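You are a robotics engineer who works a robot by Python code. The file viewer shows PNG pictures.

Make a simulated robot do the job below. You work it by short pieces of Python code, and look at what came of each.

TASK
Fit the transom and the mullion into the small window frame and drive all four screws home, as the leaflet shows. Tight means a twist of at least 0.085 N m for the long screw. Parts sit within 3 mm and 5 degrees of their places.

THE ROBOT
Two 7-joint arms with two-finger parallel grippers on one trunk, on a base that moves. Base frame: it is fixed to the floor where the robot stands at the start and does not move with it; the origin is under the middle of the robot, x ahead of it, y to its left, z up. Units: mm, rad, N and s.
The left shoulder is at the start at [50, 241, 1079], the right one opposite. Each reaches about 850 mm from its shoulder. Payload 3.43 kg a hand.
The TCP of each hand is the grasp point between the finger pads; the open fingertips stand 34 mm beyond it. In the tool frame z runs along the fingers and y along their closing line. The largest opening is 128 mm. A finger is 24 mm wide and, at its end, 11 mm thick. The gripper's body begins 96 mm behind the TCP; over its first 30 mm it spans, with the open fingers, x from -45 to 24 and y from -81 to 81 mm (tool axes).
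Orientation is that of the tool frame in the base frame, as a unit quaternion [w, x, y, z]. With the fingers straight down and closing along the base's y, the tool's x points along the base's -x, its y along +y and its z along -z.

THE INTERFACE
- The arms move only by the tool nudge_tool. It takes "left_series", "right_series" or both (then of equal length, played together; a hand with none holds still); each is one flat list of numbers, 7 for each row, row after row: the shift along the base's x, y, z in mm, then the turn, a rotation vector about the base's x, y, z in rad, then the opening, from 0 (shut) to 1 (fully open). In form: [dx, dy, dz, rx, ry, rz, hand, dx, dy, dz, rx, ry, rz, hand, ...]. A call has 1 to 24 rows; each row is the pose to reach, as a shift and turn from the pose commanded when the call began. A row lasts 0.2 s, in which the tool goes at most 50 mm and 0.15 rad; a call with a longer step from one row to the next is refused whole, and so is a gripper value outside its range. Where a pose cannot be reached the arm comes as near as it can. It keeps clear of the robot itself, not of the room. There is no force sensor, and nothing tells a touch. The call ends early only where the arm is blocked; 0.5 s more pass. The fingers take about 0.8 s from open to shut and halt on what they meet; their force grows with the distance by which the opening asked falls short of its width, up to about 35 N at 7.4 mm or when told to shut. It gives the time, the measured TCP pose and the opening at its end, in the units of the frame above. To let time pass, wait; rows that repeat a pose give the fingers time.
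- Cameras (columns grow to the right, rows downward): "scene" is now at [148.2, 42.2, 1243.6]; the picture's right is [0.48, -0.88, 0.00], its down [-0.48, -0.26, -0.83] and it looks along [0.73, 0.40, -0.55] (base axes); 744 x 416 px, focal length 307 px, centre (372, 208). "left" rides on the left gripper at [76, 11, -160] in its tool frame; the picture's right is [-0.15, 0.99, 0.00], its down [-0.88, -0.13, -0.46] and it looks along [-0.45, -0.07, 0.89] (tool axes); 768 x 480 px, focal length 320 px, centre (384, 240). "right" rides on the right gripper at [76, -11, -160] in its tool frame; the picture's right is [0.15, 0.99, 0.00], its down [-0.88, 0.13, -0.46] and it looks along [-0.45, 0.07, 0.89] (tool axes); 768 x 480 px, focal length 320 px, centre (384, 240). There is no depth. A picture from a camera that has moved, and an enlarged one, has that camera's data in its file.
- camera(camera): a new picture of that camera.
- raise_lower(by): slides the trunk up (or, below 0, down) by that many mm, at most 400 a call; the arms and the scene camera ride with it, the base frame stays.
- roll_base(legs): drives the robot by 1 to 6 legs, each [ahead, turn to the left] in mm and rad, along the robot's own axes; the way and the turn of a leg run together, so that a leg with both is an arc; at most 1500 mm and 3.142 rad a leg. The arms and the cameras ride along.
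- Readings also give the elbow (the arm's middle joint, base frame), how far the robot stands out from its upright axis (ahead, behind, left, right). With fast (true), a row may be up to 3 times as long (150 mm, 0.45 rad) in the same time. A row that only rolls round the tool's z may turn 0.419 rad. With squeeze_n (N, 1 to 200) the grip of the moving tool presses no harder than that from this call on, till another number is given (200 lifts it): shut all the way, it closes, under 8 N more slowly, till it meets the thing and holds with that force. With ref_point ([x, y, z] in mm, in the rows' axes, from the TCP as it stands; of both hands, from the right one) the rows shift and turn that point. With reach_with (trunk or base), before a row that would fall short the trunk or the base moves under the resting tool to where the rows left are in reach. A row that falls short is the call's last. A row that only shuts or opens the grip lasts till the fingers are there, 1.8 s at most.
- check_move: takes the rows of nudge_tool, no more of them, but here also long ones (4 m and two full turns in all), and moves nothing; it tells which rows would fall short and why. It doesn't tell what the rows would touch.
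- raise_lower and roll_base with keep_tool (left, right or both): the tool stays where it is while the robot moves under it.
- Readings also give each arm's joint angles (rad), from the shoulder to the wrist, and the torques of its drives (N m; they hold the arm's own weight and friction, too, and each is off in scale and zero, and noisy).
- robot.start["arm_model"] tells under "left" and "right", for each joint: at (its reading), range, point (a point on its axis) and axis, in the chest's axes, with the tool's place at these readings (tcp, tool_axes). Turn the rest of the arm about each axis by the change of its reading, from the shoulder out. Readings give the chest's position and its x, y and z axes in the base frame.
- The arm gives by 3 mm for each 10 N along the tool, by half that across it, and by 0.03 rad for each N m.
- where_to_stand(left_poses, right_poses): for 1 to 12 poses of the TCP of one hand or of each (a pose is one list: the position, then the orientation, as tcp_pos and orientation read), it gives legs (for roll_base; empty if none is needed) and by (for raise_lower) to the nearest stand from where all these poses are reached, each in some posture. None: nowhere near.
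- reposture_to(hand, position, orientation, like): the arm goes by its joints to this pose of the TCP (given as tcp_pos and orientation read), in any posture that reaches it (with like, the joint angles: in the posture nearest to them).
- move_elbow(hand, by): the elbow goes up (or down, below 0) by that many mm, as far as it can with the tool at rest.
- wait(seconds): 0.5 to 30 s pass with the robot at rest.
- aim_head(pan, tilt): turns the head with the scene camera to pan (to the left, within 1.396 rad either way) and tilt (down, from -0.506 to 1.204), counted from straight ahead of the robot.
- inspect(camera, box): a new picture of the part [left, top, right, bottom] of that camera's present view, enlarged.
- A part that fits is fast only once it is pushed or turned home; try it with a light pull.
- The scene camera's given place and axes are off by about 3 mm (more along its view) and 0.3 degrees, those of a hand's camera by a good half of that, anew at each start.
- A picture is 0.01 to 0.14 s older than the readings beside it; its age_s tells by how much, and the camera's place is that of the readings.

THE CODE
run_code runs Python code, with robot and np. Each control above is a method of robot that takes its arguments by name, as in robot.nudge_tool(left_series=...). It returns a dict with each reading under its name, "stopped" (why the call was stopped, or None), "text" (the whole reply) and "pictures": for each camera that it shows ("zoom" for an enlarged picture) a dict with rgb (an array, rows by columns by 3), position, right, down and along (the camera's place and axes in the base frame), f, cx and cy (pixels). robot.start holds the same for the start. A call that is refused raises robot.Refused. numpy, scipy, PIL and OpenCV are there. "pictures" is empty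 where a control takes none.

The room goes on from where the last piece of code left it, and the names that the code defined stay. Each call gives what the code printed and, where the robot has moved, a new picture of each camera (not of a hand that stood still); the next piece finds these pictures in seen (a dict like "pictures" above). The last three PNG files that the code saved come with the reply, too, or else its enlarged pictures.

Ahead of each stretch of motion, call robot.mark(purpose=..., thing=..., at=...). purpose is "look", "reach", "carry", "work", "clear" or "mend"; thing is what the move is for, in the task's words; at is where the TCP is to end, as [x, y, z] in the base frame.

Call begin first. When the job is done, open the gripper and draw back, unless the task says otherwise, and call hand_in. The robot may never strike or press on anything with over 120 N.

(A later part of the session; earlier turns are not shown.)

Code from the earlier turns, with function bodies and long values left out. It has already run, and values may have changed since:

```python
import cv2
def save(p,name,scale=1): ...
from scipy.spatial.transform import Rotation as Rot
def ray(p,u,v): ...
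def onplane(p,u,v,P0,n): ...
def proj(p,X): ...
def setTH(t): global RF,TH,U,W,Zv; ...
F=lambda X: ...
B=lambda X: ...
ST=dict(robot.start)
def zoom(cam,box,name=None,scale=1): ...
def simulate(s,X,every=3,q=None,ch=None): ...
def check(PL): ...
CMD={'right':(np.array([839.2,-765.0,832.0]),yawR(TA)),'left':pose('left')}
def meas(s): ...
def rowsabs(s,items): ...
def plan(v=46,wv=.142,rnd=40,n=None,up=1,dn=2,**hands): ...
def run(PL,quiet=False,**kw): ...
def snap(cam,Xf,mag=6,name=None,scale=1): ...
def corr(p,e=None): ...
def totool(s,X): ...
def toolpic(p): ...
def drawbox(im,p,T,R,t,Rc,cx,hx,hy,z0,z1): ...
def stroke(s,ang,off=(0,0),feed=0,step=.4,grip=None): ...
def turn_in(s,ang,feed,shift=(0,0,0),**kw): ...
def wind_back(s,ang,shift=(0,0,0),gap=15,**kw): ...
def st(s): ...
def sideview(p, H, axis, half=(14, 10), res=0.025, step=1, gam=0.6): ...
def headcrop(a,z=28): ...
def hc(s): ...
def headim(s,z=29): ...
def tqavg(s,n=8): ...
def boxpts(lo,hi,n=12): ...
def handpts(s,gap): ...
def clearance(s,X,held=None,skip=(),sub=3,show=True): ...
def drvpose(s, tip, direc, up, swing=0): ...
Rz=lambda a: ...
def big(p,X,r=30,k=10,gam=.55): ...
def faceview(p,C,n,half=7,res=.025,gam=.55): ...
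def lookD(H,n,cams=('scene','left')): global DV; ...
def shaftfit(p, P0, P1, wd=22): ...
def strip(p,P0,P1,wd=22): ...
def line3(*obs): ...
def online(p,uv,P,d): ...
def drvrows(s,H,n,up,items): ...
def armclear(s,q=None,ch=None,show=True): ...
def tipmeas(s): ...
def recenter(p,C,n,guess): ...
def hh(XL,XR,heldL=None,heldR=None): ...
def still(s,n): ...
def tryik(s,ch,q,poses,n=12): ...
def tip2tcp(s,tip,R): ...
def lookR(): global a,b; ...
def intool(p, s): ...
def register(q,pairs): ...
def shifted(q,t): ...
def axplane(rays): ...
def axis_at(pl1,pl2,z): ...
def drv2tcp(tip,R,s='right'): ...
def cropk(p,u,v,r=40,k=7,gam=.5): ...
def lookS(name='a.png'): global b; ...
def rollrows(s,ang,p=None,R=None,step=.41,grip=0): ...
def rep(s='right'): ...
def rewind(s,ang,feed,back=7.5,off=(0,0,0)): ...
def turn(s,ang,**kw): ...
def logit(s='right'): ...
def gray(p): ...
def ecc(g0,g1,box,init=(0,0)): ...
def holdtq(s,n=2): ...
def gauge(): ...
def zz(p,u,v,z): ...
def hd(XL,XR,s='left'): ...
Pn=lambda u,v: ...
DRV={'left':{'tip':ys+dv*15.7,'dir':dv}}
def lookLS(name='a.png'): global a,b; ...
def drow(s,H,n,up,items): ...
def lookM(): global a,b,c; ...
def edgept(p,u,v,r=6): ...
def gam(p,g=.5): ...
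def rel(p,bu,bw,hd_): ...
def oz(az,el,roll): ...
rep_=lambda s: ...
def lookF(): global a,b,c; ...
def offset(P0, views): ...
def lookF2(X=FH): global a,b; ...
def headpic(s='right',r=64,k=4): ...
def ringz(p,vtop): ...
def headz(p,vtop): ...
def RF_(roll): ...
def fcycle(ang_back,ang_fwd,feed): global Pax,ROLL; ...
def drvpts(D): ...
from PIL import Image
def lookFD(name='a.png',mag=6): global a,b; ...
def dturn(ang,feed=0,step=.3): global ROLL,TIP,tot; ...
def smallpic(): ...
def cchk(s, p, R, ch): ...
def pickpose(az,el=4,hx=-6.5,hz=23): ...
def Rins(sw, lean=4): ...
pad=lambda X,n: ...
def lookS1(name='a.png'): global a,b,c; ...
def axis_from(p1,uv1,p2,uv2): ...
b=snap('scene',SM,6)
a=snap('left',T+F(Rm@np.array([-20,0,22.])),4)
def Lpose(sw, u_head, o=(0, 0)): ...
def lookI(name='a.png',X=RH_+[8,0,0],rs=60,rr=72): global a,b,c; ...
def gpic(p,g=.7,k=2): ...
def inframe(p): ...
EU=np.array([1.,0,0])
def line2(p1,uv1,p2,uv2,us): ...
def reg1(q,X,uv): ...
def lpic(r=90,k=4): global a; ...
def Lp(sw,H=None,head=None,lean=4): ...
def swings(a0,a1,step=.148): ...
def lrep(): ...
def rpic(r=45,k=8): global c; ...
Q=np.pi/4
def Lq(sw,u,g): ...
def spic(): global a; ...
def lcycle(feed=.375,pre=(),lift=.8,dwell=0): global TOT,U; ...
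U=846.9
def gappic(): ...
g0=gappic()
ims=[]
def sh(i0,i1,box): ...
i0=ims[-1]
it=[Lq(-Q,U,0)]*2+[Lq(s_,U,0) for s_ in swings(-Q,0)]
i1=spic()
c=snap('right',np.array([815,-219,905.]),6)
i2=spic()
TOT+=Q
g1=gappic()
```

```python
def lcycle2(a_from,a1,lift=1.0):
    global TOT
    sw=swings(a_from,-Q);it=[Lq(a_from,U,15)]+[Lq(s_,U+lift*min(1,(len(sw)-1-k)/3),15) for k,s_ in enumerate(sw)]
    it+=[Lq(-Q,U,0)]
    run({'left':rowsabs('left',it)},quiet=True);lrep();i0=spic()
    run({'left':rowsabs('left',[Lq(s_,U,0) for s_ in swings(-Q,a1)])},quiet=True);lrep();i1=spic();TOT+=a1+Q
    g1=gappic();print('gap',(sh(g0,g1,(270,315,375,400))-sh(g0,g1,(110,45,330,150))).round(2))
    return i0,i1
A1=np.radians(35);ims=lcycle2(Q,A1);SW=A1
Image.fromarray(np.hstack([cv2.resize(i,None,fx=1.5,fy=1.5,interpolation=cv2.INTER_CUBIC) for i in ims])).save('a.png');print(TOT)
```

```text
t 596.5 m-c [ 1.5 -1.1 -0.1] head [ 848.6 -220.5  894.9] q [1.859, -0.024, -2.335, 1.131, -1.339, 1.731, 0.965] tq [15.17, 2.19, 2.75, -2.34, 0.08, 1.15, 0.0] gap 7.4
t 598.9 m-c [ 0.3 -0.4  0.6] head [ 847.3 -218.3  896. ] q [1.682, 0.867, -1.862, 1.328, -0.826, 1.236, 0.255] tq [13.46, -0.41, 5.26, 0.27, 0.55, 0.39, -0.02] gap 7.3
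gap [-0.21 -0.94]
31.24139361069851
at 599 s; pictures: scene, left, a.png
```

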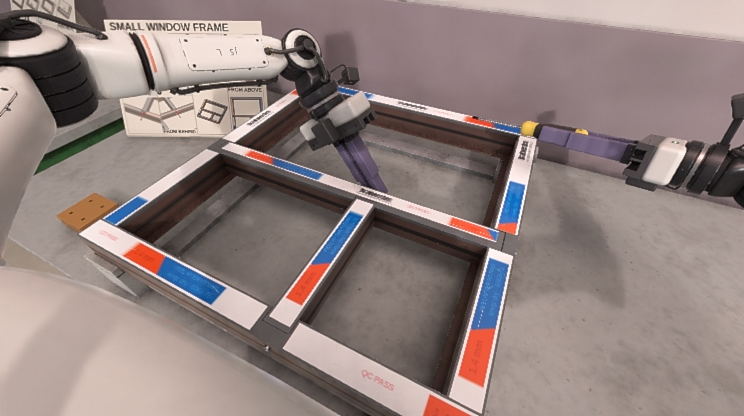

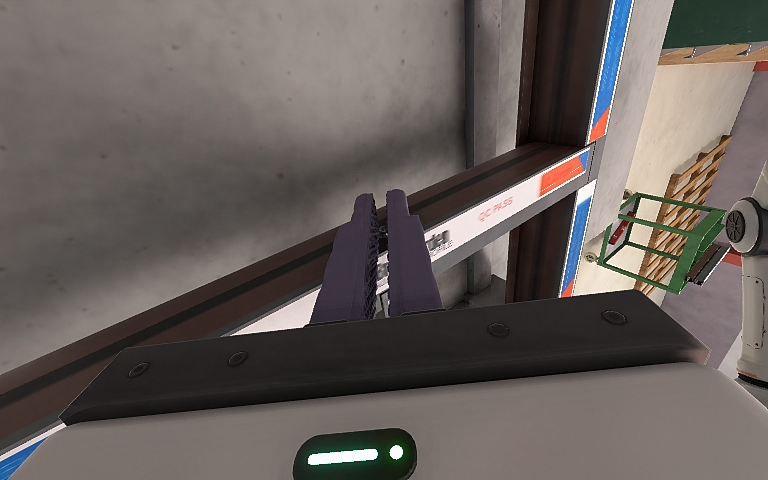

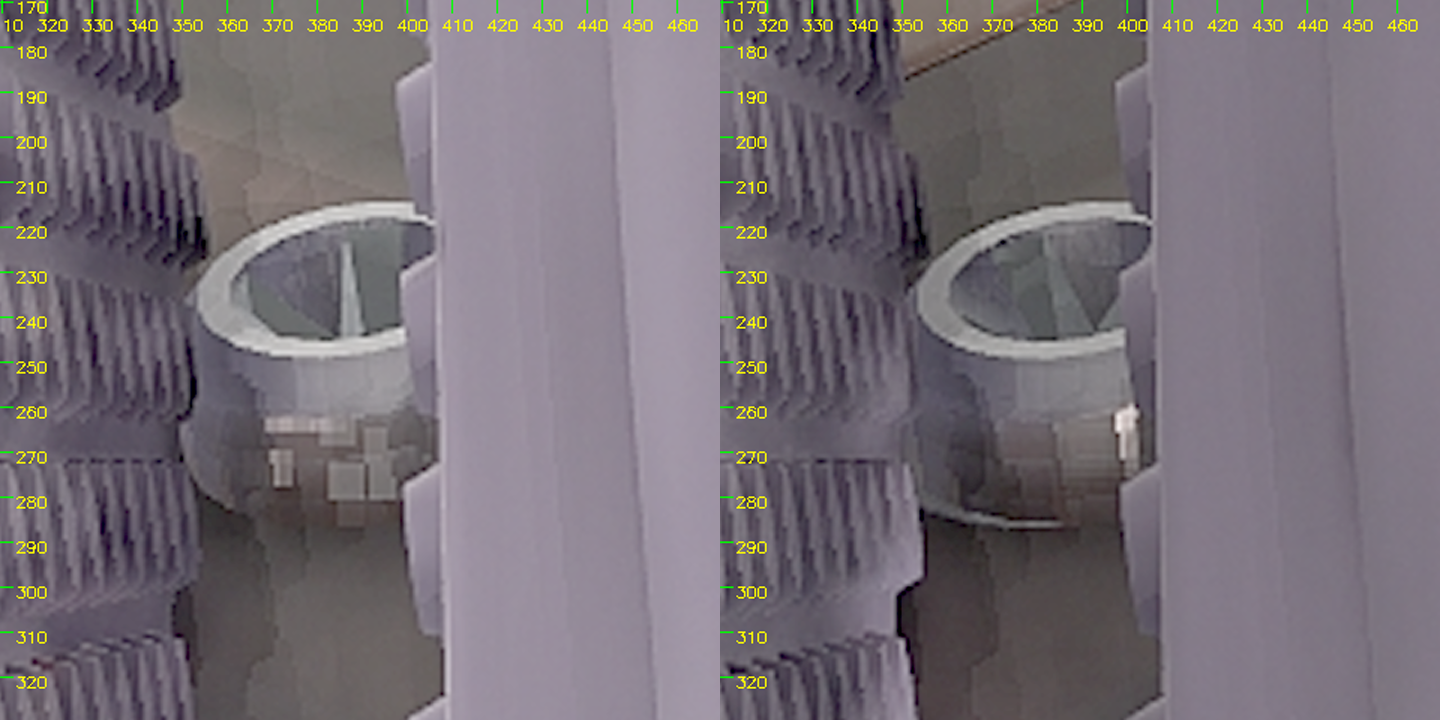

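```python
robot.mark(purpose='clear',thing='rear screw',at=B(Lq(SW,U+2,20)[0]).tolist())
run({'left':rowsabs('left',[Lq(SW,U+.5,20)])},quiet=True);lrep();i2=spic();aX=a
Image.fromarray(cropk(a,388,240,50,12,.6)).save('a.png')
```

```text
t 599.6 m-c [ 0.   1.1 -0.2] head [ 847.3 -216.6  895.1] q [1.684, 0.86, -1.864, 1.319, -0.829, 1.248, 0.253] tq [13.74, -0.9, 5.83, -0.63, 0.73, 0.1, -0.04] gap 20.4
at 600 s; pictures: scene, left, a.png
```

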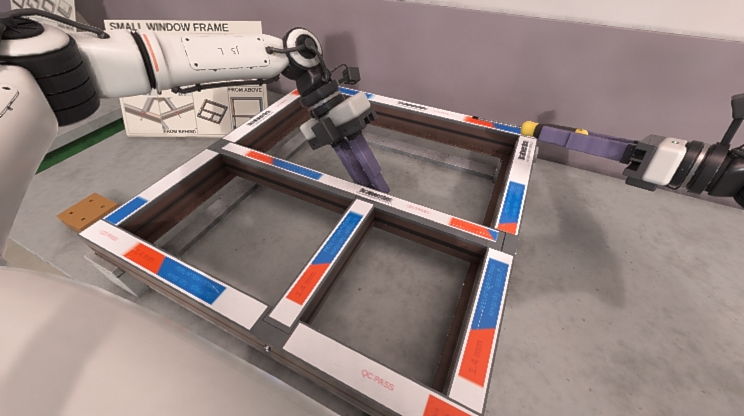

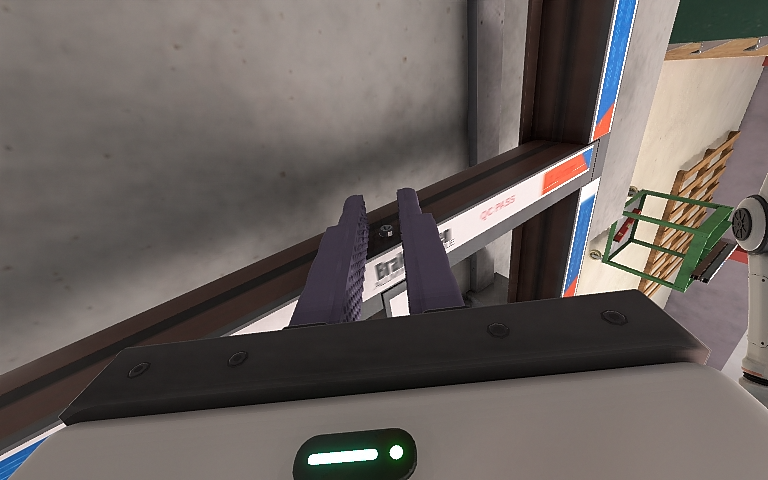

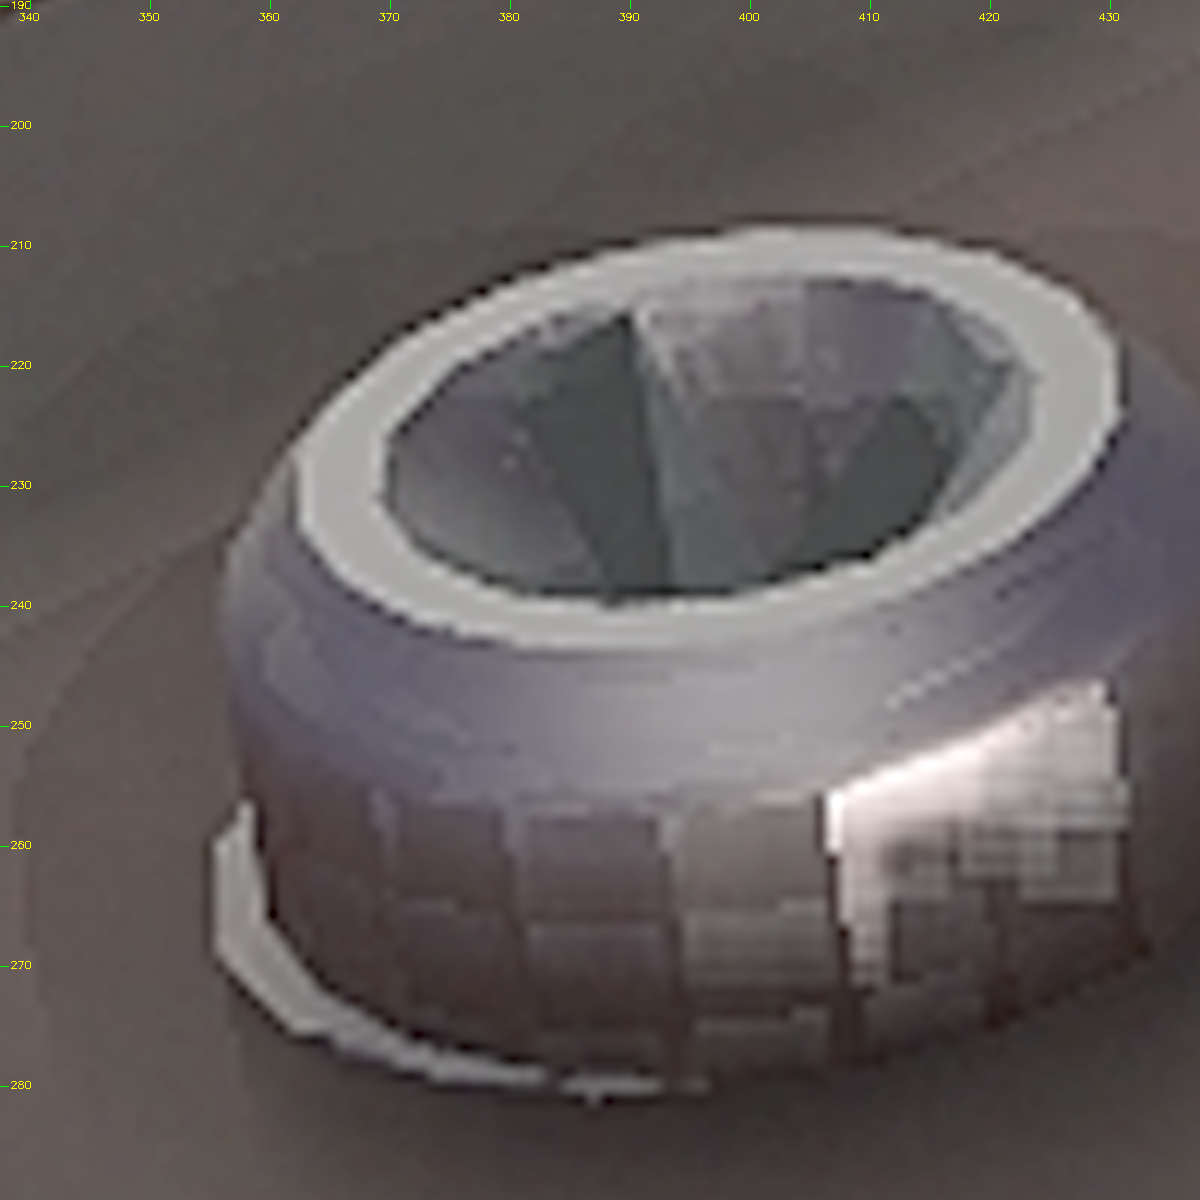

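```python
q=inframe(aX);Cc=onplane(q,396.7,226,[844,0,0],EU);print(Cc)
for uv in [(379.5,219.5),(390,215.5),(384.7,217.3),(414,214.5),(422,220),(418.5,217),(390,239.5),(423,222)]:
    d=onplane(q,*uv,[844,0,0],EU)-Cc;print(uv,'r',np.hypot(d[1],d[2]).round(2),'angle (clockwise from up, seen from behind)',np.degrees(np.arctan2(d[1],d[2])).round(0)%360, np.degrees(np.arctan2(d[1],d[2])).round(0)%90)
LEAN=-17
def Rdrv(az): return Rot.from_rotvec([0,0,np.radians(az-180)]).as_matrix()@Rins(0,LEAN)   # driver pointing to az, tip on the knob side
AZH=97;dH=np.array([np.cos(np.radians(AZH)),np.sin(np.radians(AZH)),0]);COL=np.array([855,-420,1012.])
RRH=oz(AZH,0,0);tipH=COL+dH*117;pRH=drv2tcp(tipH,RRH);RLH=Rdrv(AZH);pLH=COL-F(RLH@np.array([0,0,21.]));print(pRH,pLH,(RF.T@RLH).round(2))
pl_,Rl_=CMD['left']
PL=plan(v=40,rnd=30,left=[(pl_+[14,8,14],Rl_,30),(np.array([868,-235,1030.]),Rot.from_rotvec([0,0,-.35]).as_matrix()@Rins(0,-3),46),(pLH+[0,8,62],Rdrv(AZH+6),50),(pLH+[0,2,14],RLH,50)])
PR=plan(v=30,n=14,right=[(pRH,RRH,0)])['right'];n=len(PL['left']);print(n);PL['right']=pad(PR,n)
clearance('left',PL['left']);clearance('right',PL['right'],held=drvpts(DRV['right']));hh(PL['left'],PL['right']);hd(PL['left'],PL['right'],'right');simulate('left',PL['left'],3);simulate('right',PL['right'],4);check(PL)
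```

```text
[ 844.   -216.28  895.52]
(379.5, 219.5) r 2.63 angle (clockwise from up, seen from behind) 172.0 82.0
(390, 215.5) r 2.57 angle (clockwise from up, seen from behind) 200.0 20.0
(384.7, 217.3) r 2.56 angle (clockwise from up, seen from behind) 186.0 6.0
(414, 214.5) r 2.73 angle (clockwise from up, seen from behind) 258.0 78.0
(422, 220) r 2.75 angle (clockwise from up, seen from behind) 293.0 23.0
(418.5, 217) r 2.68 angle (clockwise from up, seen from behind) 276.0 6.0
(390, 239.5) r 2.78 angle (clockwise from up, seen from behind) 50.0 50.0
(423, 222) r 2.78 angle (clockwise from up, seen from behind) 303.0 33.0
[ 861.82 -479.61 1013.5 ] [ 854.25 -413.91 1032.08] [[ 0.12 -0.99  0.04]
 [-0.95 -0.12 -0.29]
 [ 0.29  0.   -0.96]]
15
left clearance {('hand', 'transom'): (3.6, 0)}
right clearance {}
hand-hand (19.0, 14)
driver-other hand (7.3, 14)
2 [ 868. -214.  972.] [ 1.88  0.73 -1.9   1.33 -0.99  1.37  0.34] 0.0 elb [ 613.    6. 1206.]
5 [ 867. -243. 1032.] [ 2.06  0.54 -1.93  1.39 -1.16  1.5   0.36] 0.0 elb [ 624.  -42. 1262.]
8 [ 862. -313. 1059.] [ 2.05  0.47 -1.82  1.39 -1.13  1.46  0.07] 0.0 elb [ 634.  -63. 1266.]
11 [ 856. -383. 1086.] [ 2.02  0.36 -1.7   1.31 -1.09  1.46 -0.27] 0.0 elb [ 648.  -95. 1265.]
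14 [ 854. -412. 1046.] [ 1.92  0.32 -1.69  1.3  -1.11  1.39 -0.48] 0.0 elb [ 662. -108. 1240.]
3 [ 965. -489. 1005.] [ 1.04  0.52 -0.88  1.08 -0.8   1.   -1.13] 0.0 elb [ 628. -809. 1010.]
7 [ 919. -485. 1009.] [ 0.98  0.54 -0.83  1.14 -0.74  1.13 -1.28] 0.0 elb [ 618. -814.  997.]
11 [ 873. -481. 1013.] [ 0.94  0.54 -0.8   1.19 -0.7   1.26 -1.4 ] 0.0 elb [ 611. -816.  988.]
14 [ 862. -480. 1014.] [ 0.93  0.54 -0.79  1.2  -0.69  1.29 -1.43] 0.0 elb [ 609. -816.  986.]
every row is in reach
at 600 s; pictures: scene
```

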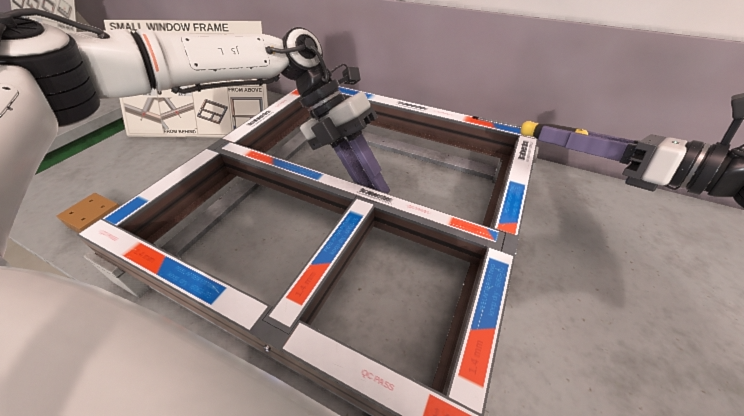

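```python
PL=plan(v=40,rnd=30,left=[(pl_+[16,8,14],Rl_,30),(np.array([868,-235,1030.]),Rot.from_rotvec([0,0,-.35]).as_matrix()@Rins(0,-3),46),(pLH+[0,8,62],Rdrv(AZH+6),48),(pLH,RLH,48)])
n=len(PL['left']);PL['right']=pad(plan(v=30,n=12,right=[(pRH,RRH,0)])['right'],n)
hh(PL['left'],PL['right']);hd(PL['left'],PL['right'],'right');print(PL['left'][:3,:3])
robot.mark(purpose='reach',thing='screwdriver',at=B(pLH).tolist())
r=run(PL)
def lookH():
    global a,b,c
    a=zoom('left',[300,130,470,310]);c=zoom('right',[320,130,450,230]);b=snap('scene',COL+dH*20,4)
    save(a,'a.png',1.5);save(c,'c.png',1.5);save(b,'b.png',1.5)
lookH()
```

```text
hand-hand (16.9, 15)
driver-other hand (5.6, 15)
[[ 866.   -200.42  925.62]
 [ 869.73 -205.53  949.02]
 [ 869.31 -212.74  968.82]]
t 603.2 stopped None base [ 331.13 -428.25    0.  ] chest z 1137.1 out [614.0, 280.0, 385.0, 459.0]
left tcp [ 853.62 -414.54 1032.  ] z [0.035, -0.288, -0.957] x [0.118, -0.95, 0.29] gap 47.4 elb [ 665.84 -110.44 1233.6 ]
   q [1.904, 0.318, -1.698, 1.314, -1.126, 1.37, -0.476] tq [14.67, 0.88, 5.83, -1.74, 0.25, -0.36, -0.01]
right tcp [ 862.4  -479.99 1013.4 ] z [-0.123, 0.992, -0.0] x [0.003, 0.001, 1.0] gap 32.5 elb [ 611.04 -814.84  983.2 ]
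   q [0.927, 0.534, -0.785, 1.194, -0.7, 1.3, -1.426] tq [15.58, 1.83, 5.92, 3.47, 1.12, -0.3, -0.12]
  > left joints allow a turn about the tool's z of: [2.618, -3.84]
  > right joints allow a turn about the tool's z of: [5.236, -1.745]
left meas-cmd [-0.63 -0.64 -0.08] [2.57 1.4  0.79]
right meas-cmd [ 0.58 -0.38 -0.1 ] [-0.76  3.07  0.72]
at 603 s; pictures: scene, right, left, a.png, c.png, b.png
```

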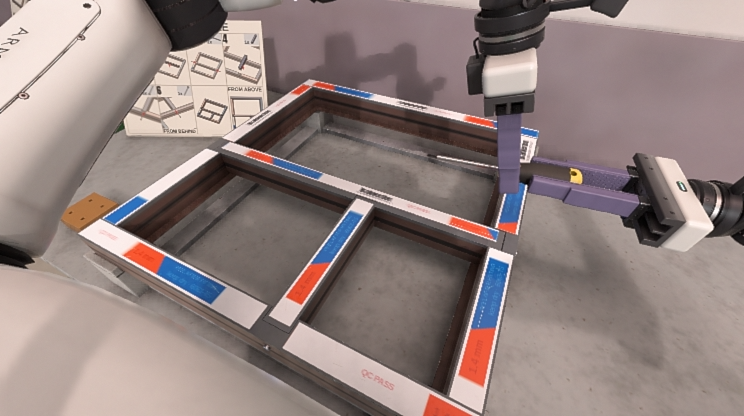

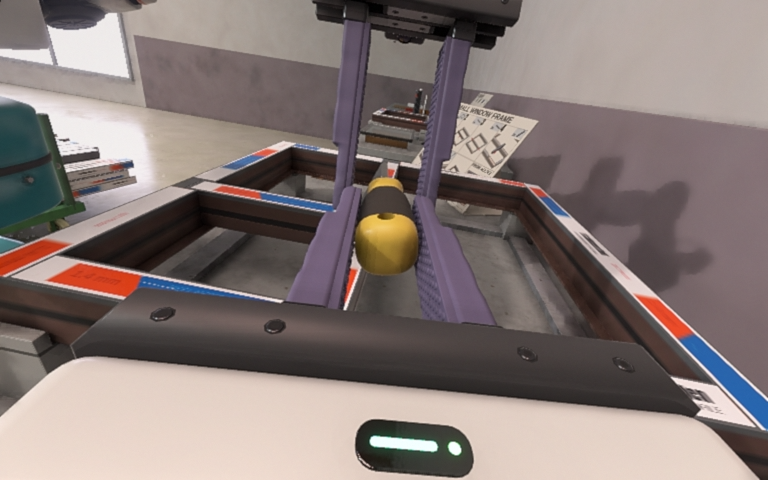

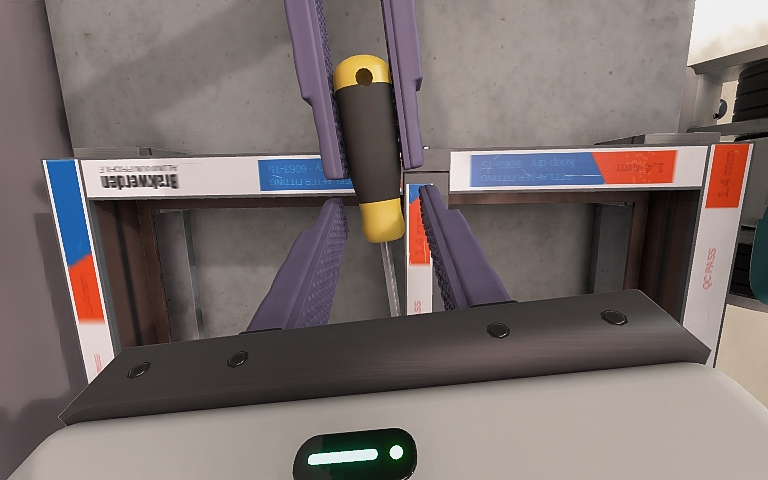

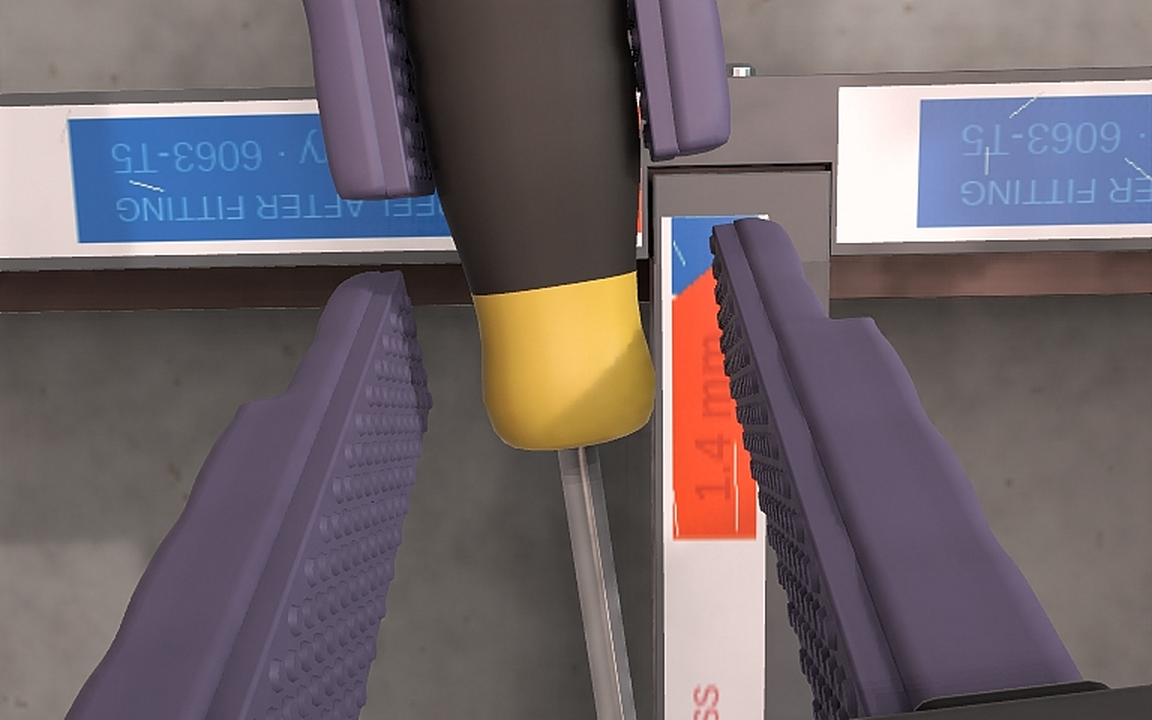

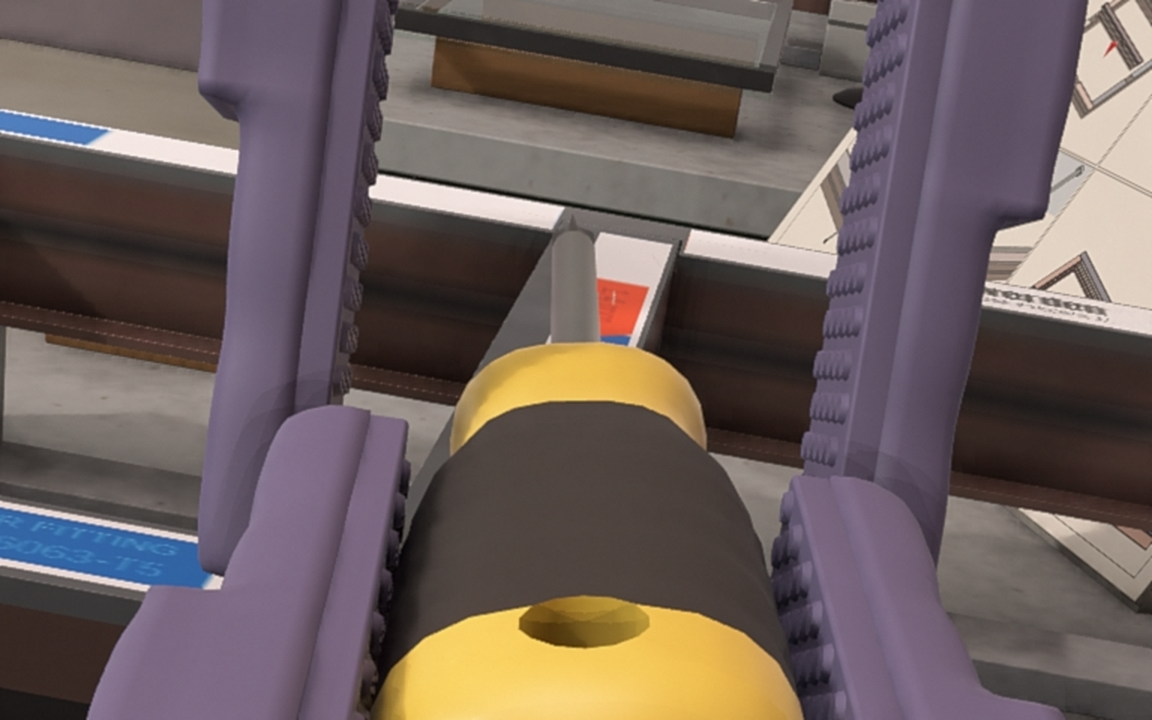

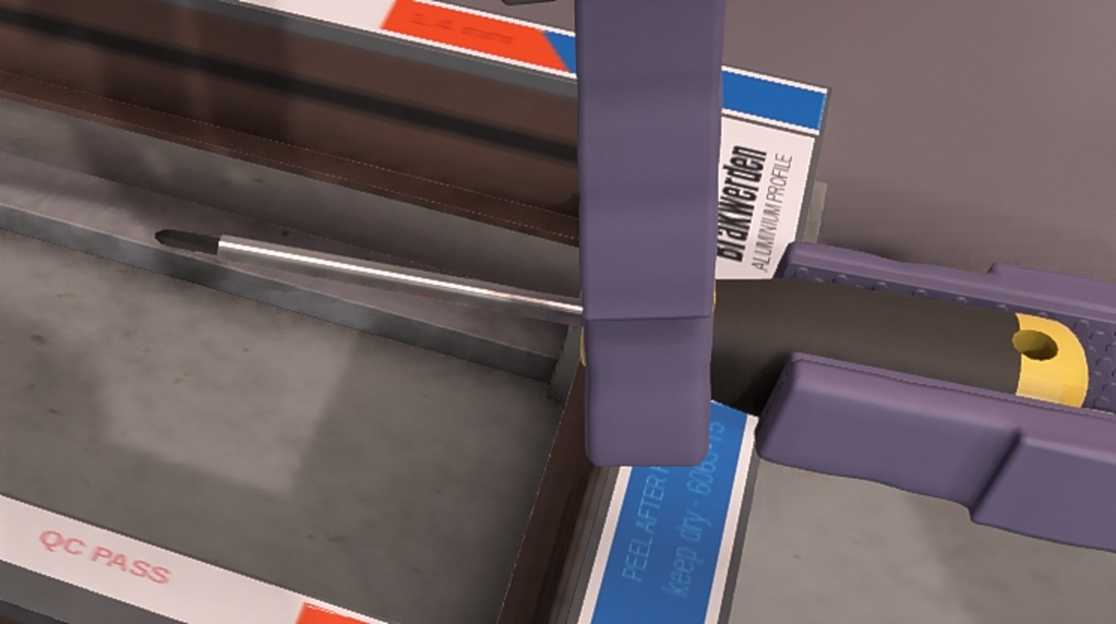

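```python
ql=toolpic(a);qs=intool(b,'left');qr=intool(c,'left')
# fingers' tips for registering the scene view
g=ST['left_finger_gap']/2
print('scene: outer finger corners',[proj(qs,np.array([x,y,31.])).round(0) for x in(-12,12) for y in(g+11,-g-11)])
n1,c1=axplane([ray(ql,*uv) for uv in [(385.7,302),(409.5,476)]]+[ray(ql,370.3,189)])
n2,c2=axplane([ray(qs,*uv) for uv in [(104.5,157.5),(147,163.5),(385,205)]])
d=np.cross(n1,n2);d/=np.linalg.norm(d);d=-d if d[0]>0 else d;print('dir',d.round(4).tolist())
P=[np.append(x,np.linalg.solve(np.array([n1[1:],n2[1:]]),[c1-n1[0]*x,c2-n2[0]*x])) for x in(0,-112)];print(P)
o,dr=ray(qs,103.5,157.3);tipT=onplane(qs,103.5,157.3,P[0],n1);print('tip',tipT,np.linalg.norm(tipT-P[0]))
print('by readings',totool('left',tipmeas('right')) if False else meas('left')[1].T@B(tipmeas('right')-meas('left')[0]))
```

```text
scene: outer finger corners [array([391., 308.]), array([401., 190.]), array([470., 308.]), array([471., 187.])]
plane res mrad [-0.03  0.01  0.02]
plane res mrad [ 0.44 -0.52  0.08]
dir [-0.9677, -0.0112, -0.2519]
[array([ 0.  , -0.29, 17.17]), array([-112.  ,   -1.59,  -11.99])]
tip [-112.14   -1.6   -11.76] 115.82079356561988
by readings [-112.05   -1.22  -12.85]
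at 603 s; pictures: none, as the robot has not moved
```

```python
r=run({'left':rowsabs('left',[(None,None,0)]*3)},quiet=True);rep_('left');rep_('right')
if 21<ST['left_finger_gap']<27:
    robot.mark(purpose='clear',thing='screwdriver',at=B(CMD['right'][0]).tolist())
    r=run({'right':rowsabs('right',[(None,None,52)])},quiet=True);rep_('left');rep_('right')
lookH()
```

```text
left [ 853.3 -414.  1032. ] [1.904, 0.321, -1.698, 1.319, -1.127, 1.368, -0.473] [ 663. -110. 1235.] 26.4
right [ 861.9 -480.2 1013.4] [0.929, 0.532, -0.785, 1.194, -0.7, 1.304, -1.428] [ 611. -815.  983.] 32.5
left [ 853.3 -415.  1031.9] [1.904, 0.321, -1.698, 1.319, -1.126, 1.368, -0.475] [ 663. -110. 1235.] 26.4
right [ 862.4 -480.3 1013.6] [0.929, 0.532, -0.785, 1.19, -0.7, 1.304, -1.428] [ 610. -814.  982.] 51.4
at 605 s; pictures: scene, right, left, a.png, c.png, b.png
```

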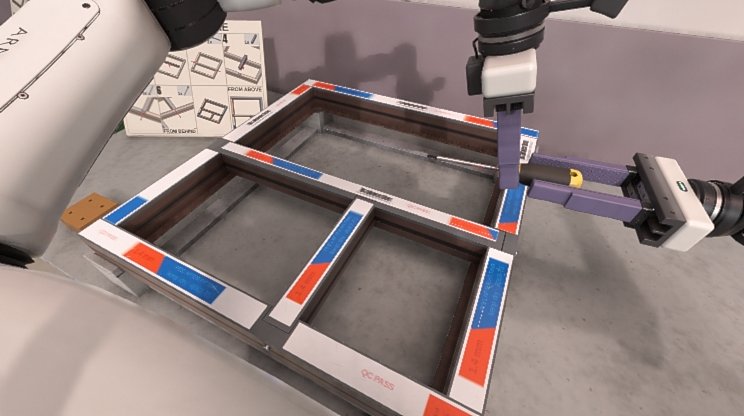

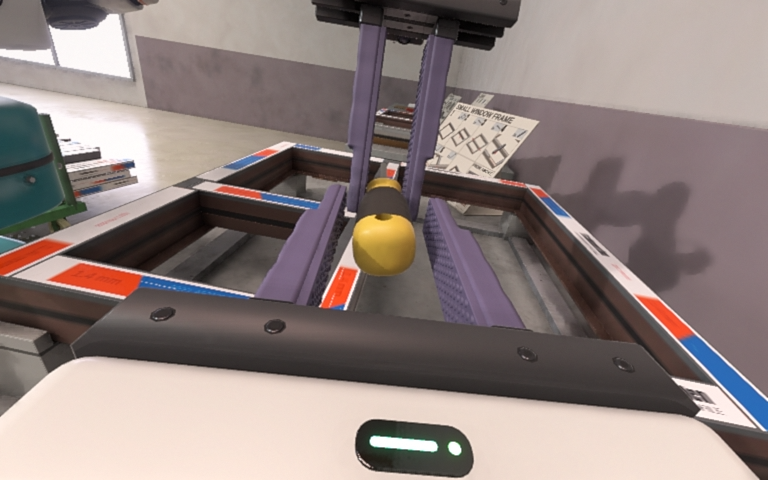

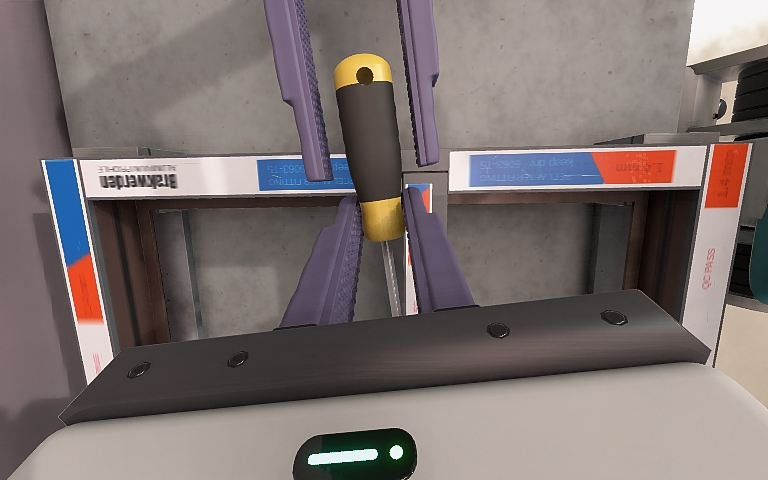

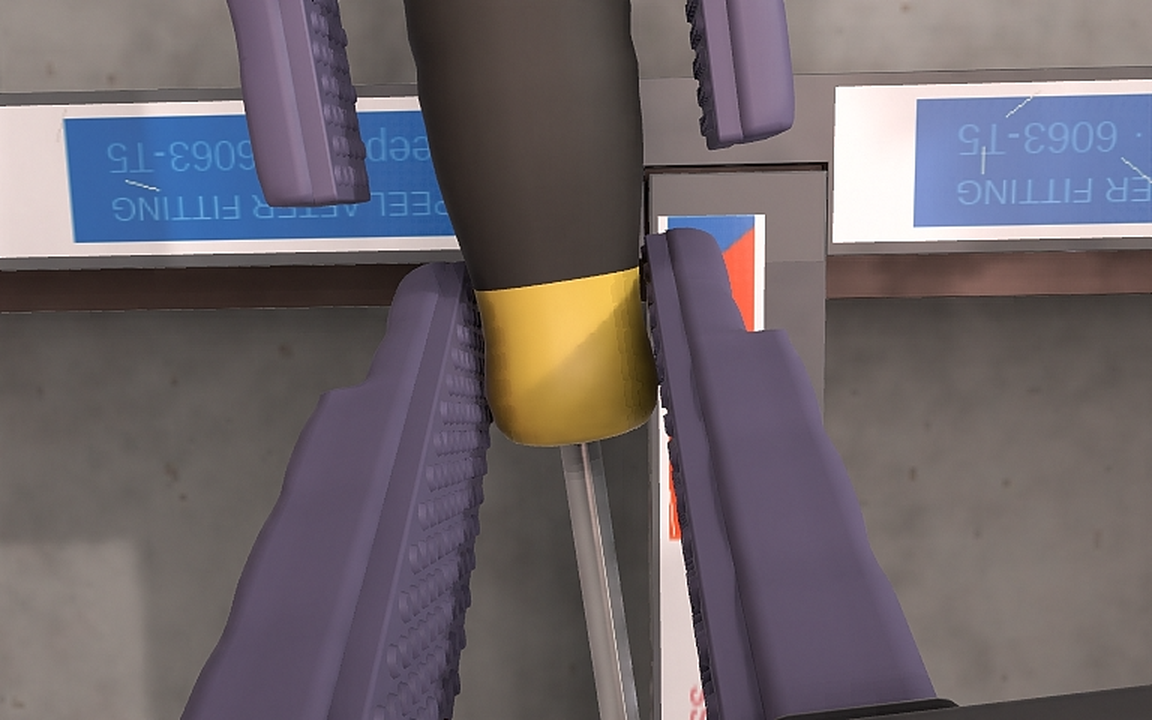

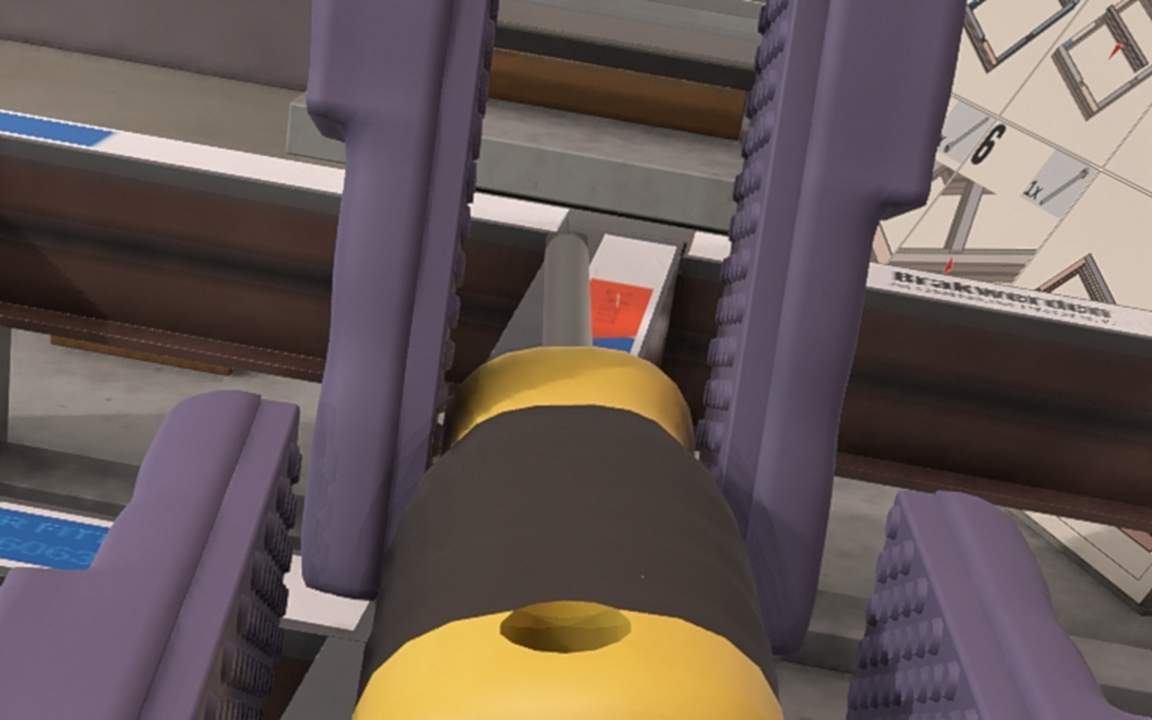

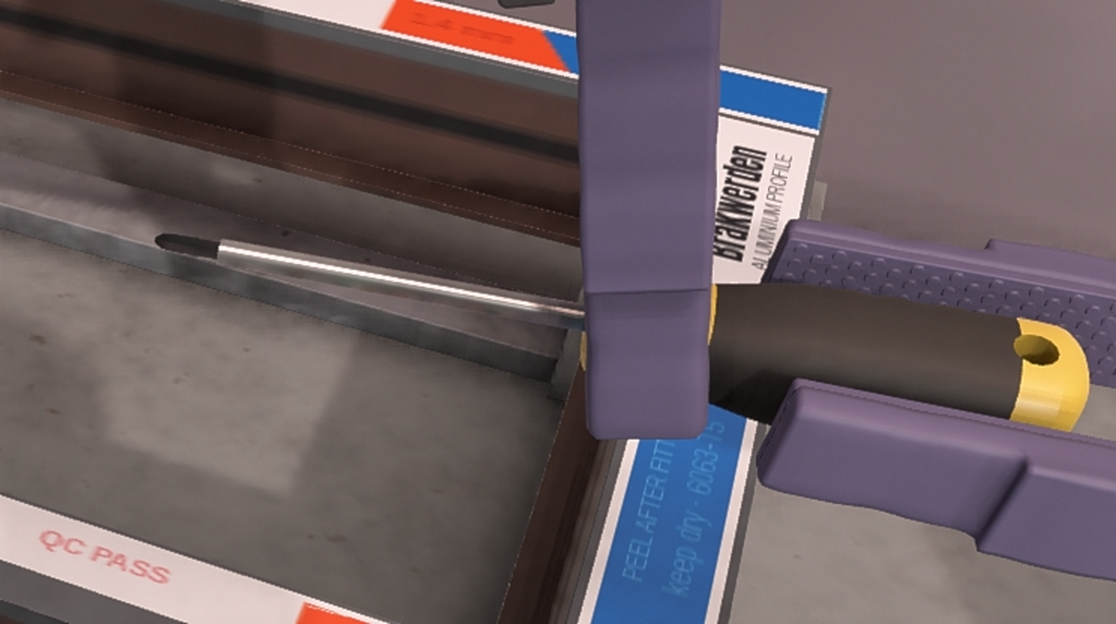

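```python
DRV={'left':{'tip':np.array([-112,-1.,-12.]),'dir':np.array([-.963,-.006,-.27])}}
HT=np.array([844.0,-218.6,896.0]);SW=np.radians(14)
def dp(tip,az,sw): return drvpose('left',tip,[np.cos(np.radians(az)),np.sin(np.radians(az)),0],[0,0,1.],sw)
t0=CMD['left'][0]+F(CMD['left'][1]@DRV['left']['tip']);print(t0)
W=[(CMD['left'][0]+dH*85,CMD['left'][1],0),dp([852,-200,975],140,np.radians(4))+(0,),dp([866,-217,928],175,np.radians(12))+(0,),dp(HT+[15,0,0],180,SW)+(0,)]
XL=plan(v=40,rnd=22,left=W)['left'];n=len(XL)
pr_,Rr_=CMD['right'];XR=pad(plan(v=12,rnd=10,right=[(pr_-dH*28,Rr_,52),(np.array([870,-508,1005.]),oz(95,0,0),52),(np.array([870,-505,952.]),oz(90,0,0),44)])['right'],n)
PL={'left':XL,'right':XR};print(n,len(XR))
clearance('left',XL,held=drvpts(DRV['left']));clearance('right',XR);hh(XL,XR);hd(XL[1:],XR[1:],'left');simulate('left',XL,3);simulate('right',XR,6);check(PL)
XS=np.array([np.concatenate([(lambda pr:np.concatenate([pr[0],Rot.from_matrix(pr[1]).as_quat()]))(dp(HT+[-3,0,0],180,np.radians(s_))),[0]]) for s_ in range(-50,71,10)])
sv=CMD['left'];CMD['left']=dp(HT+[-3,0,0],180,np.radians(-50));clearance('left',XS);CMD['left']=sv
hh(XS,np.repeat(XR[-1:],len(XS),0));q_=simulate('left',XL,0);q_=simulate('left',XS[6::-1],3,q=q_);simulate('left',XS,3,q=q_)
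```

```text
[ 841.76 -303.99 1010.81]
14 14
left clearance {('held', 'transom'): (16.0, 13)}
right clearance {}
hand-hand (41.7, 0)
driver-other hand (21.7, 0)
2 [ 854. -323. 1028.] [ 1.92  0.56 -1.72  1.46 -1.14  1.38 -0.49] 0.0 elb [ 637.  -37. 1227.]
5 [ 906. -290. 1007.] [ 1.9   0.54 -1.8   1.32 -1.18  1.32 -0.21] 0.0 elb [ 642.  -42. 1221.]
8 [ 948. -258.  981.] [ 1.86  0.53 -1.86  1.18 -1.2   1.25  0.08] 0.0 elb [ 648.  -47. 1210.]
11 [ 974. -226.  948.] [ 1.81  0.55 -1.91  1.13 -1.22  1.14  0.42] 0.0 elb [ 647.  -40. 1195.]
13 [ 970. -214.  914.] [ 1.77  0.6  -1.94  1.19 -1.25  1.04  0.55] 0.0 elb [ 641.  -25. 1182.]
5 [ 870. -506.  975.] [ 0.84  0.58 -0.76  1.19 -0.7   1.27 -1.51] 0.0 elb [ 591. -827.  970.]
11 [ 870. -505.  952.] [ 0.79  0.58 -0.75  1.2  -0.7   1.23 -1.55] 0.0 elb [ 582. -827.  959.]
13 [ 870. -505.  952.] [ 0.79  0.58 -0.75  1.2  -0.7   1.23 -1.55] 0.0 elb [ 582. -827.  959.]
every row is in reach
left clearance {('hand', 'transom'): (24.8, 12)}
hand-hand (60.8, 0)
2 [ 952. -222.  914.] [ 1.89  0.39 -2.12  1.28 -1.48  1.2   0.82] 0.0 elb [ 661.  -82. 1219.]
5 [ 952. -231.  910.] [ 1.83  0.02 -2.31  1.07 -1.61  1.47  0.89] 0.0 elb [ 683. -193. 1205.]
6 [ 952. -233.  908.] [ 1.77 -0.1  -2.38  0.96 -1.65  1.56  0.87] 0.0 elb [ 684. -229. 1185.]
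2 [ 952. -228.  912.] [ 1.88  0.14 -2.25  1.16 -1.57  1.37  0.89] 0.0 elb [ 678. -156. 1218.]
5 [ 952. -219.  915.] [ 1.87  0.51 -2.07  1.3  -1.41  1.11  0.75] 0.0 elb [ 649.  -50. 1210.]
8 [ 952. -210.  912.] [ 1.67  0.78 -1.83  1.26 -1.05  0.95  0.38] 0.0 elb [ 614.   17. 1155.]
11 [ 952. -203.  906.] [ 1.32  0.83 -1.52  1.02 -0.54  1.04 -0.09] 0.0 elb [ 596.   29. 1082.]
12 [ 952. -201.  903.] [ 1.21  0.79 -1.42  0.89 -0.39  1.13 -0.22] 0.0 elb [ 598.   20. 1057.]
at 605 s; pictures: scene
```

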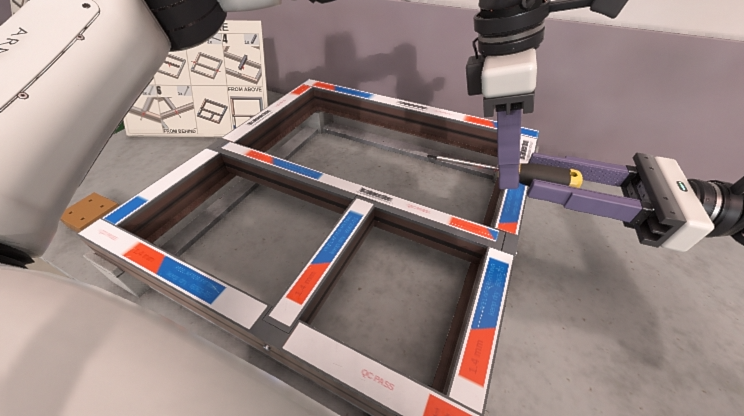

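```python
robot.mark(purpose='carry',thing='screwdriver to the rear screw',at=B(XL[-1,:3]).tolist())
r=run(PL,quiet=True);rep('left');rep_('right')
def lookD2(name='a.png'):
    global b,c
    X=HT+[10,0,0];b=snap('scene',X,6);c=snap('right',X,6)
    Image.fromarray(gpic(c,.6)).save(name);Image.fromarray(gpic(b,.7)).save('b.png')
lookD2()
```

```text
t 608.8 q [1.77, 0.607, -1.951, 1.196, -1.241, 1.028, 0.543] tq [16.44, -0.81, 5.83, -1.6, 0.13, -0.38, -0.05] m-c [-1.   1.4 -1.8] tip [ 858.  -217.4  894.2] elb [ 640.  -24. 1184.] gap 26.4
right [ 870.9 -505.4  951. ] [0.791, 0.569, -0.747, 1.176, -0.707, 1.243, -1.553] [ 584. -825.  960.] 44.4
at 609 s; pictures: scene, right, left, a.png, b.png
```

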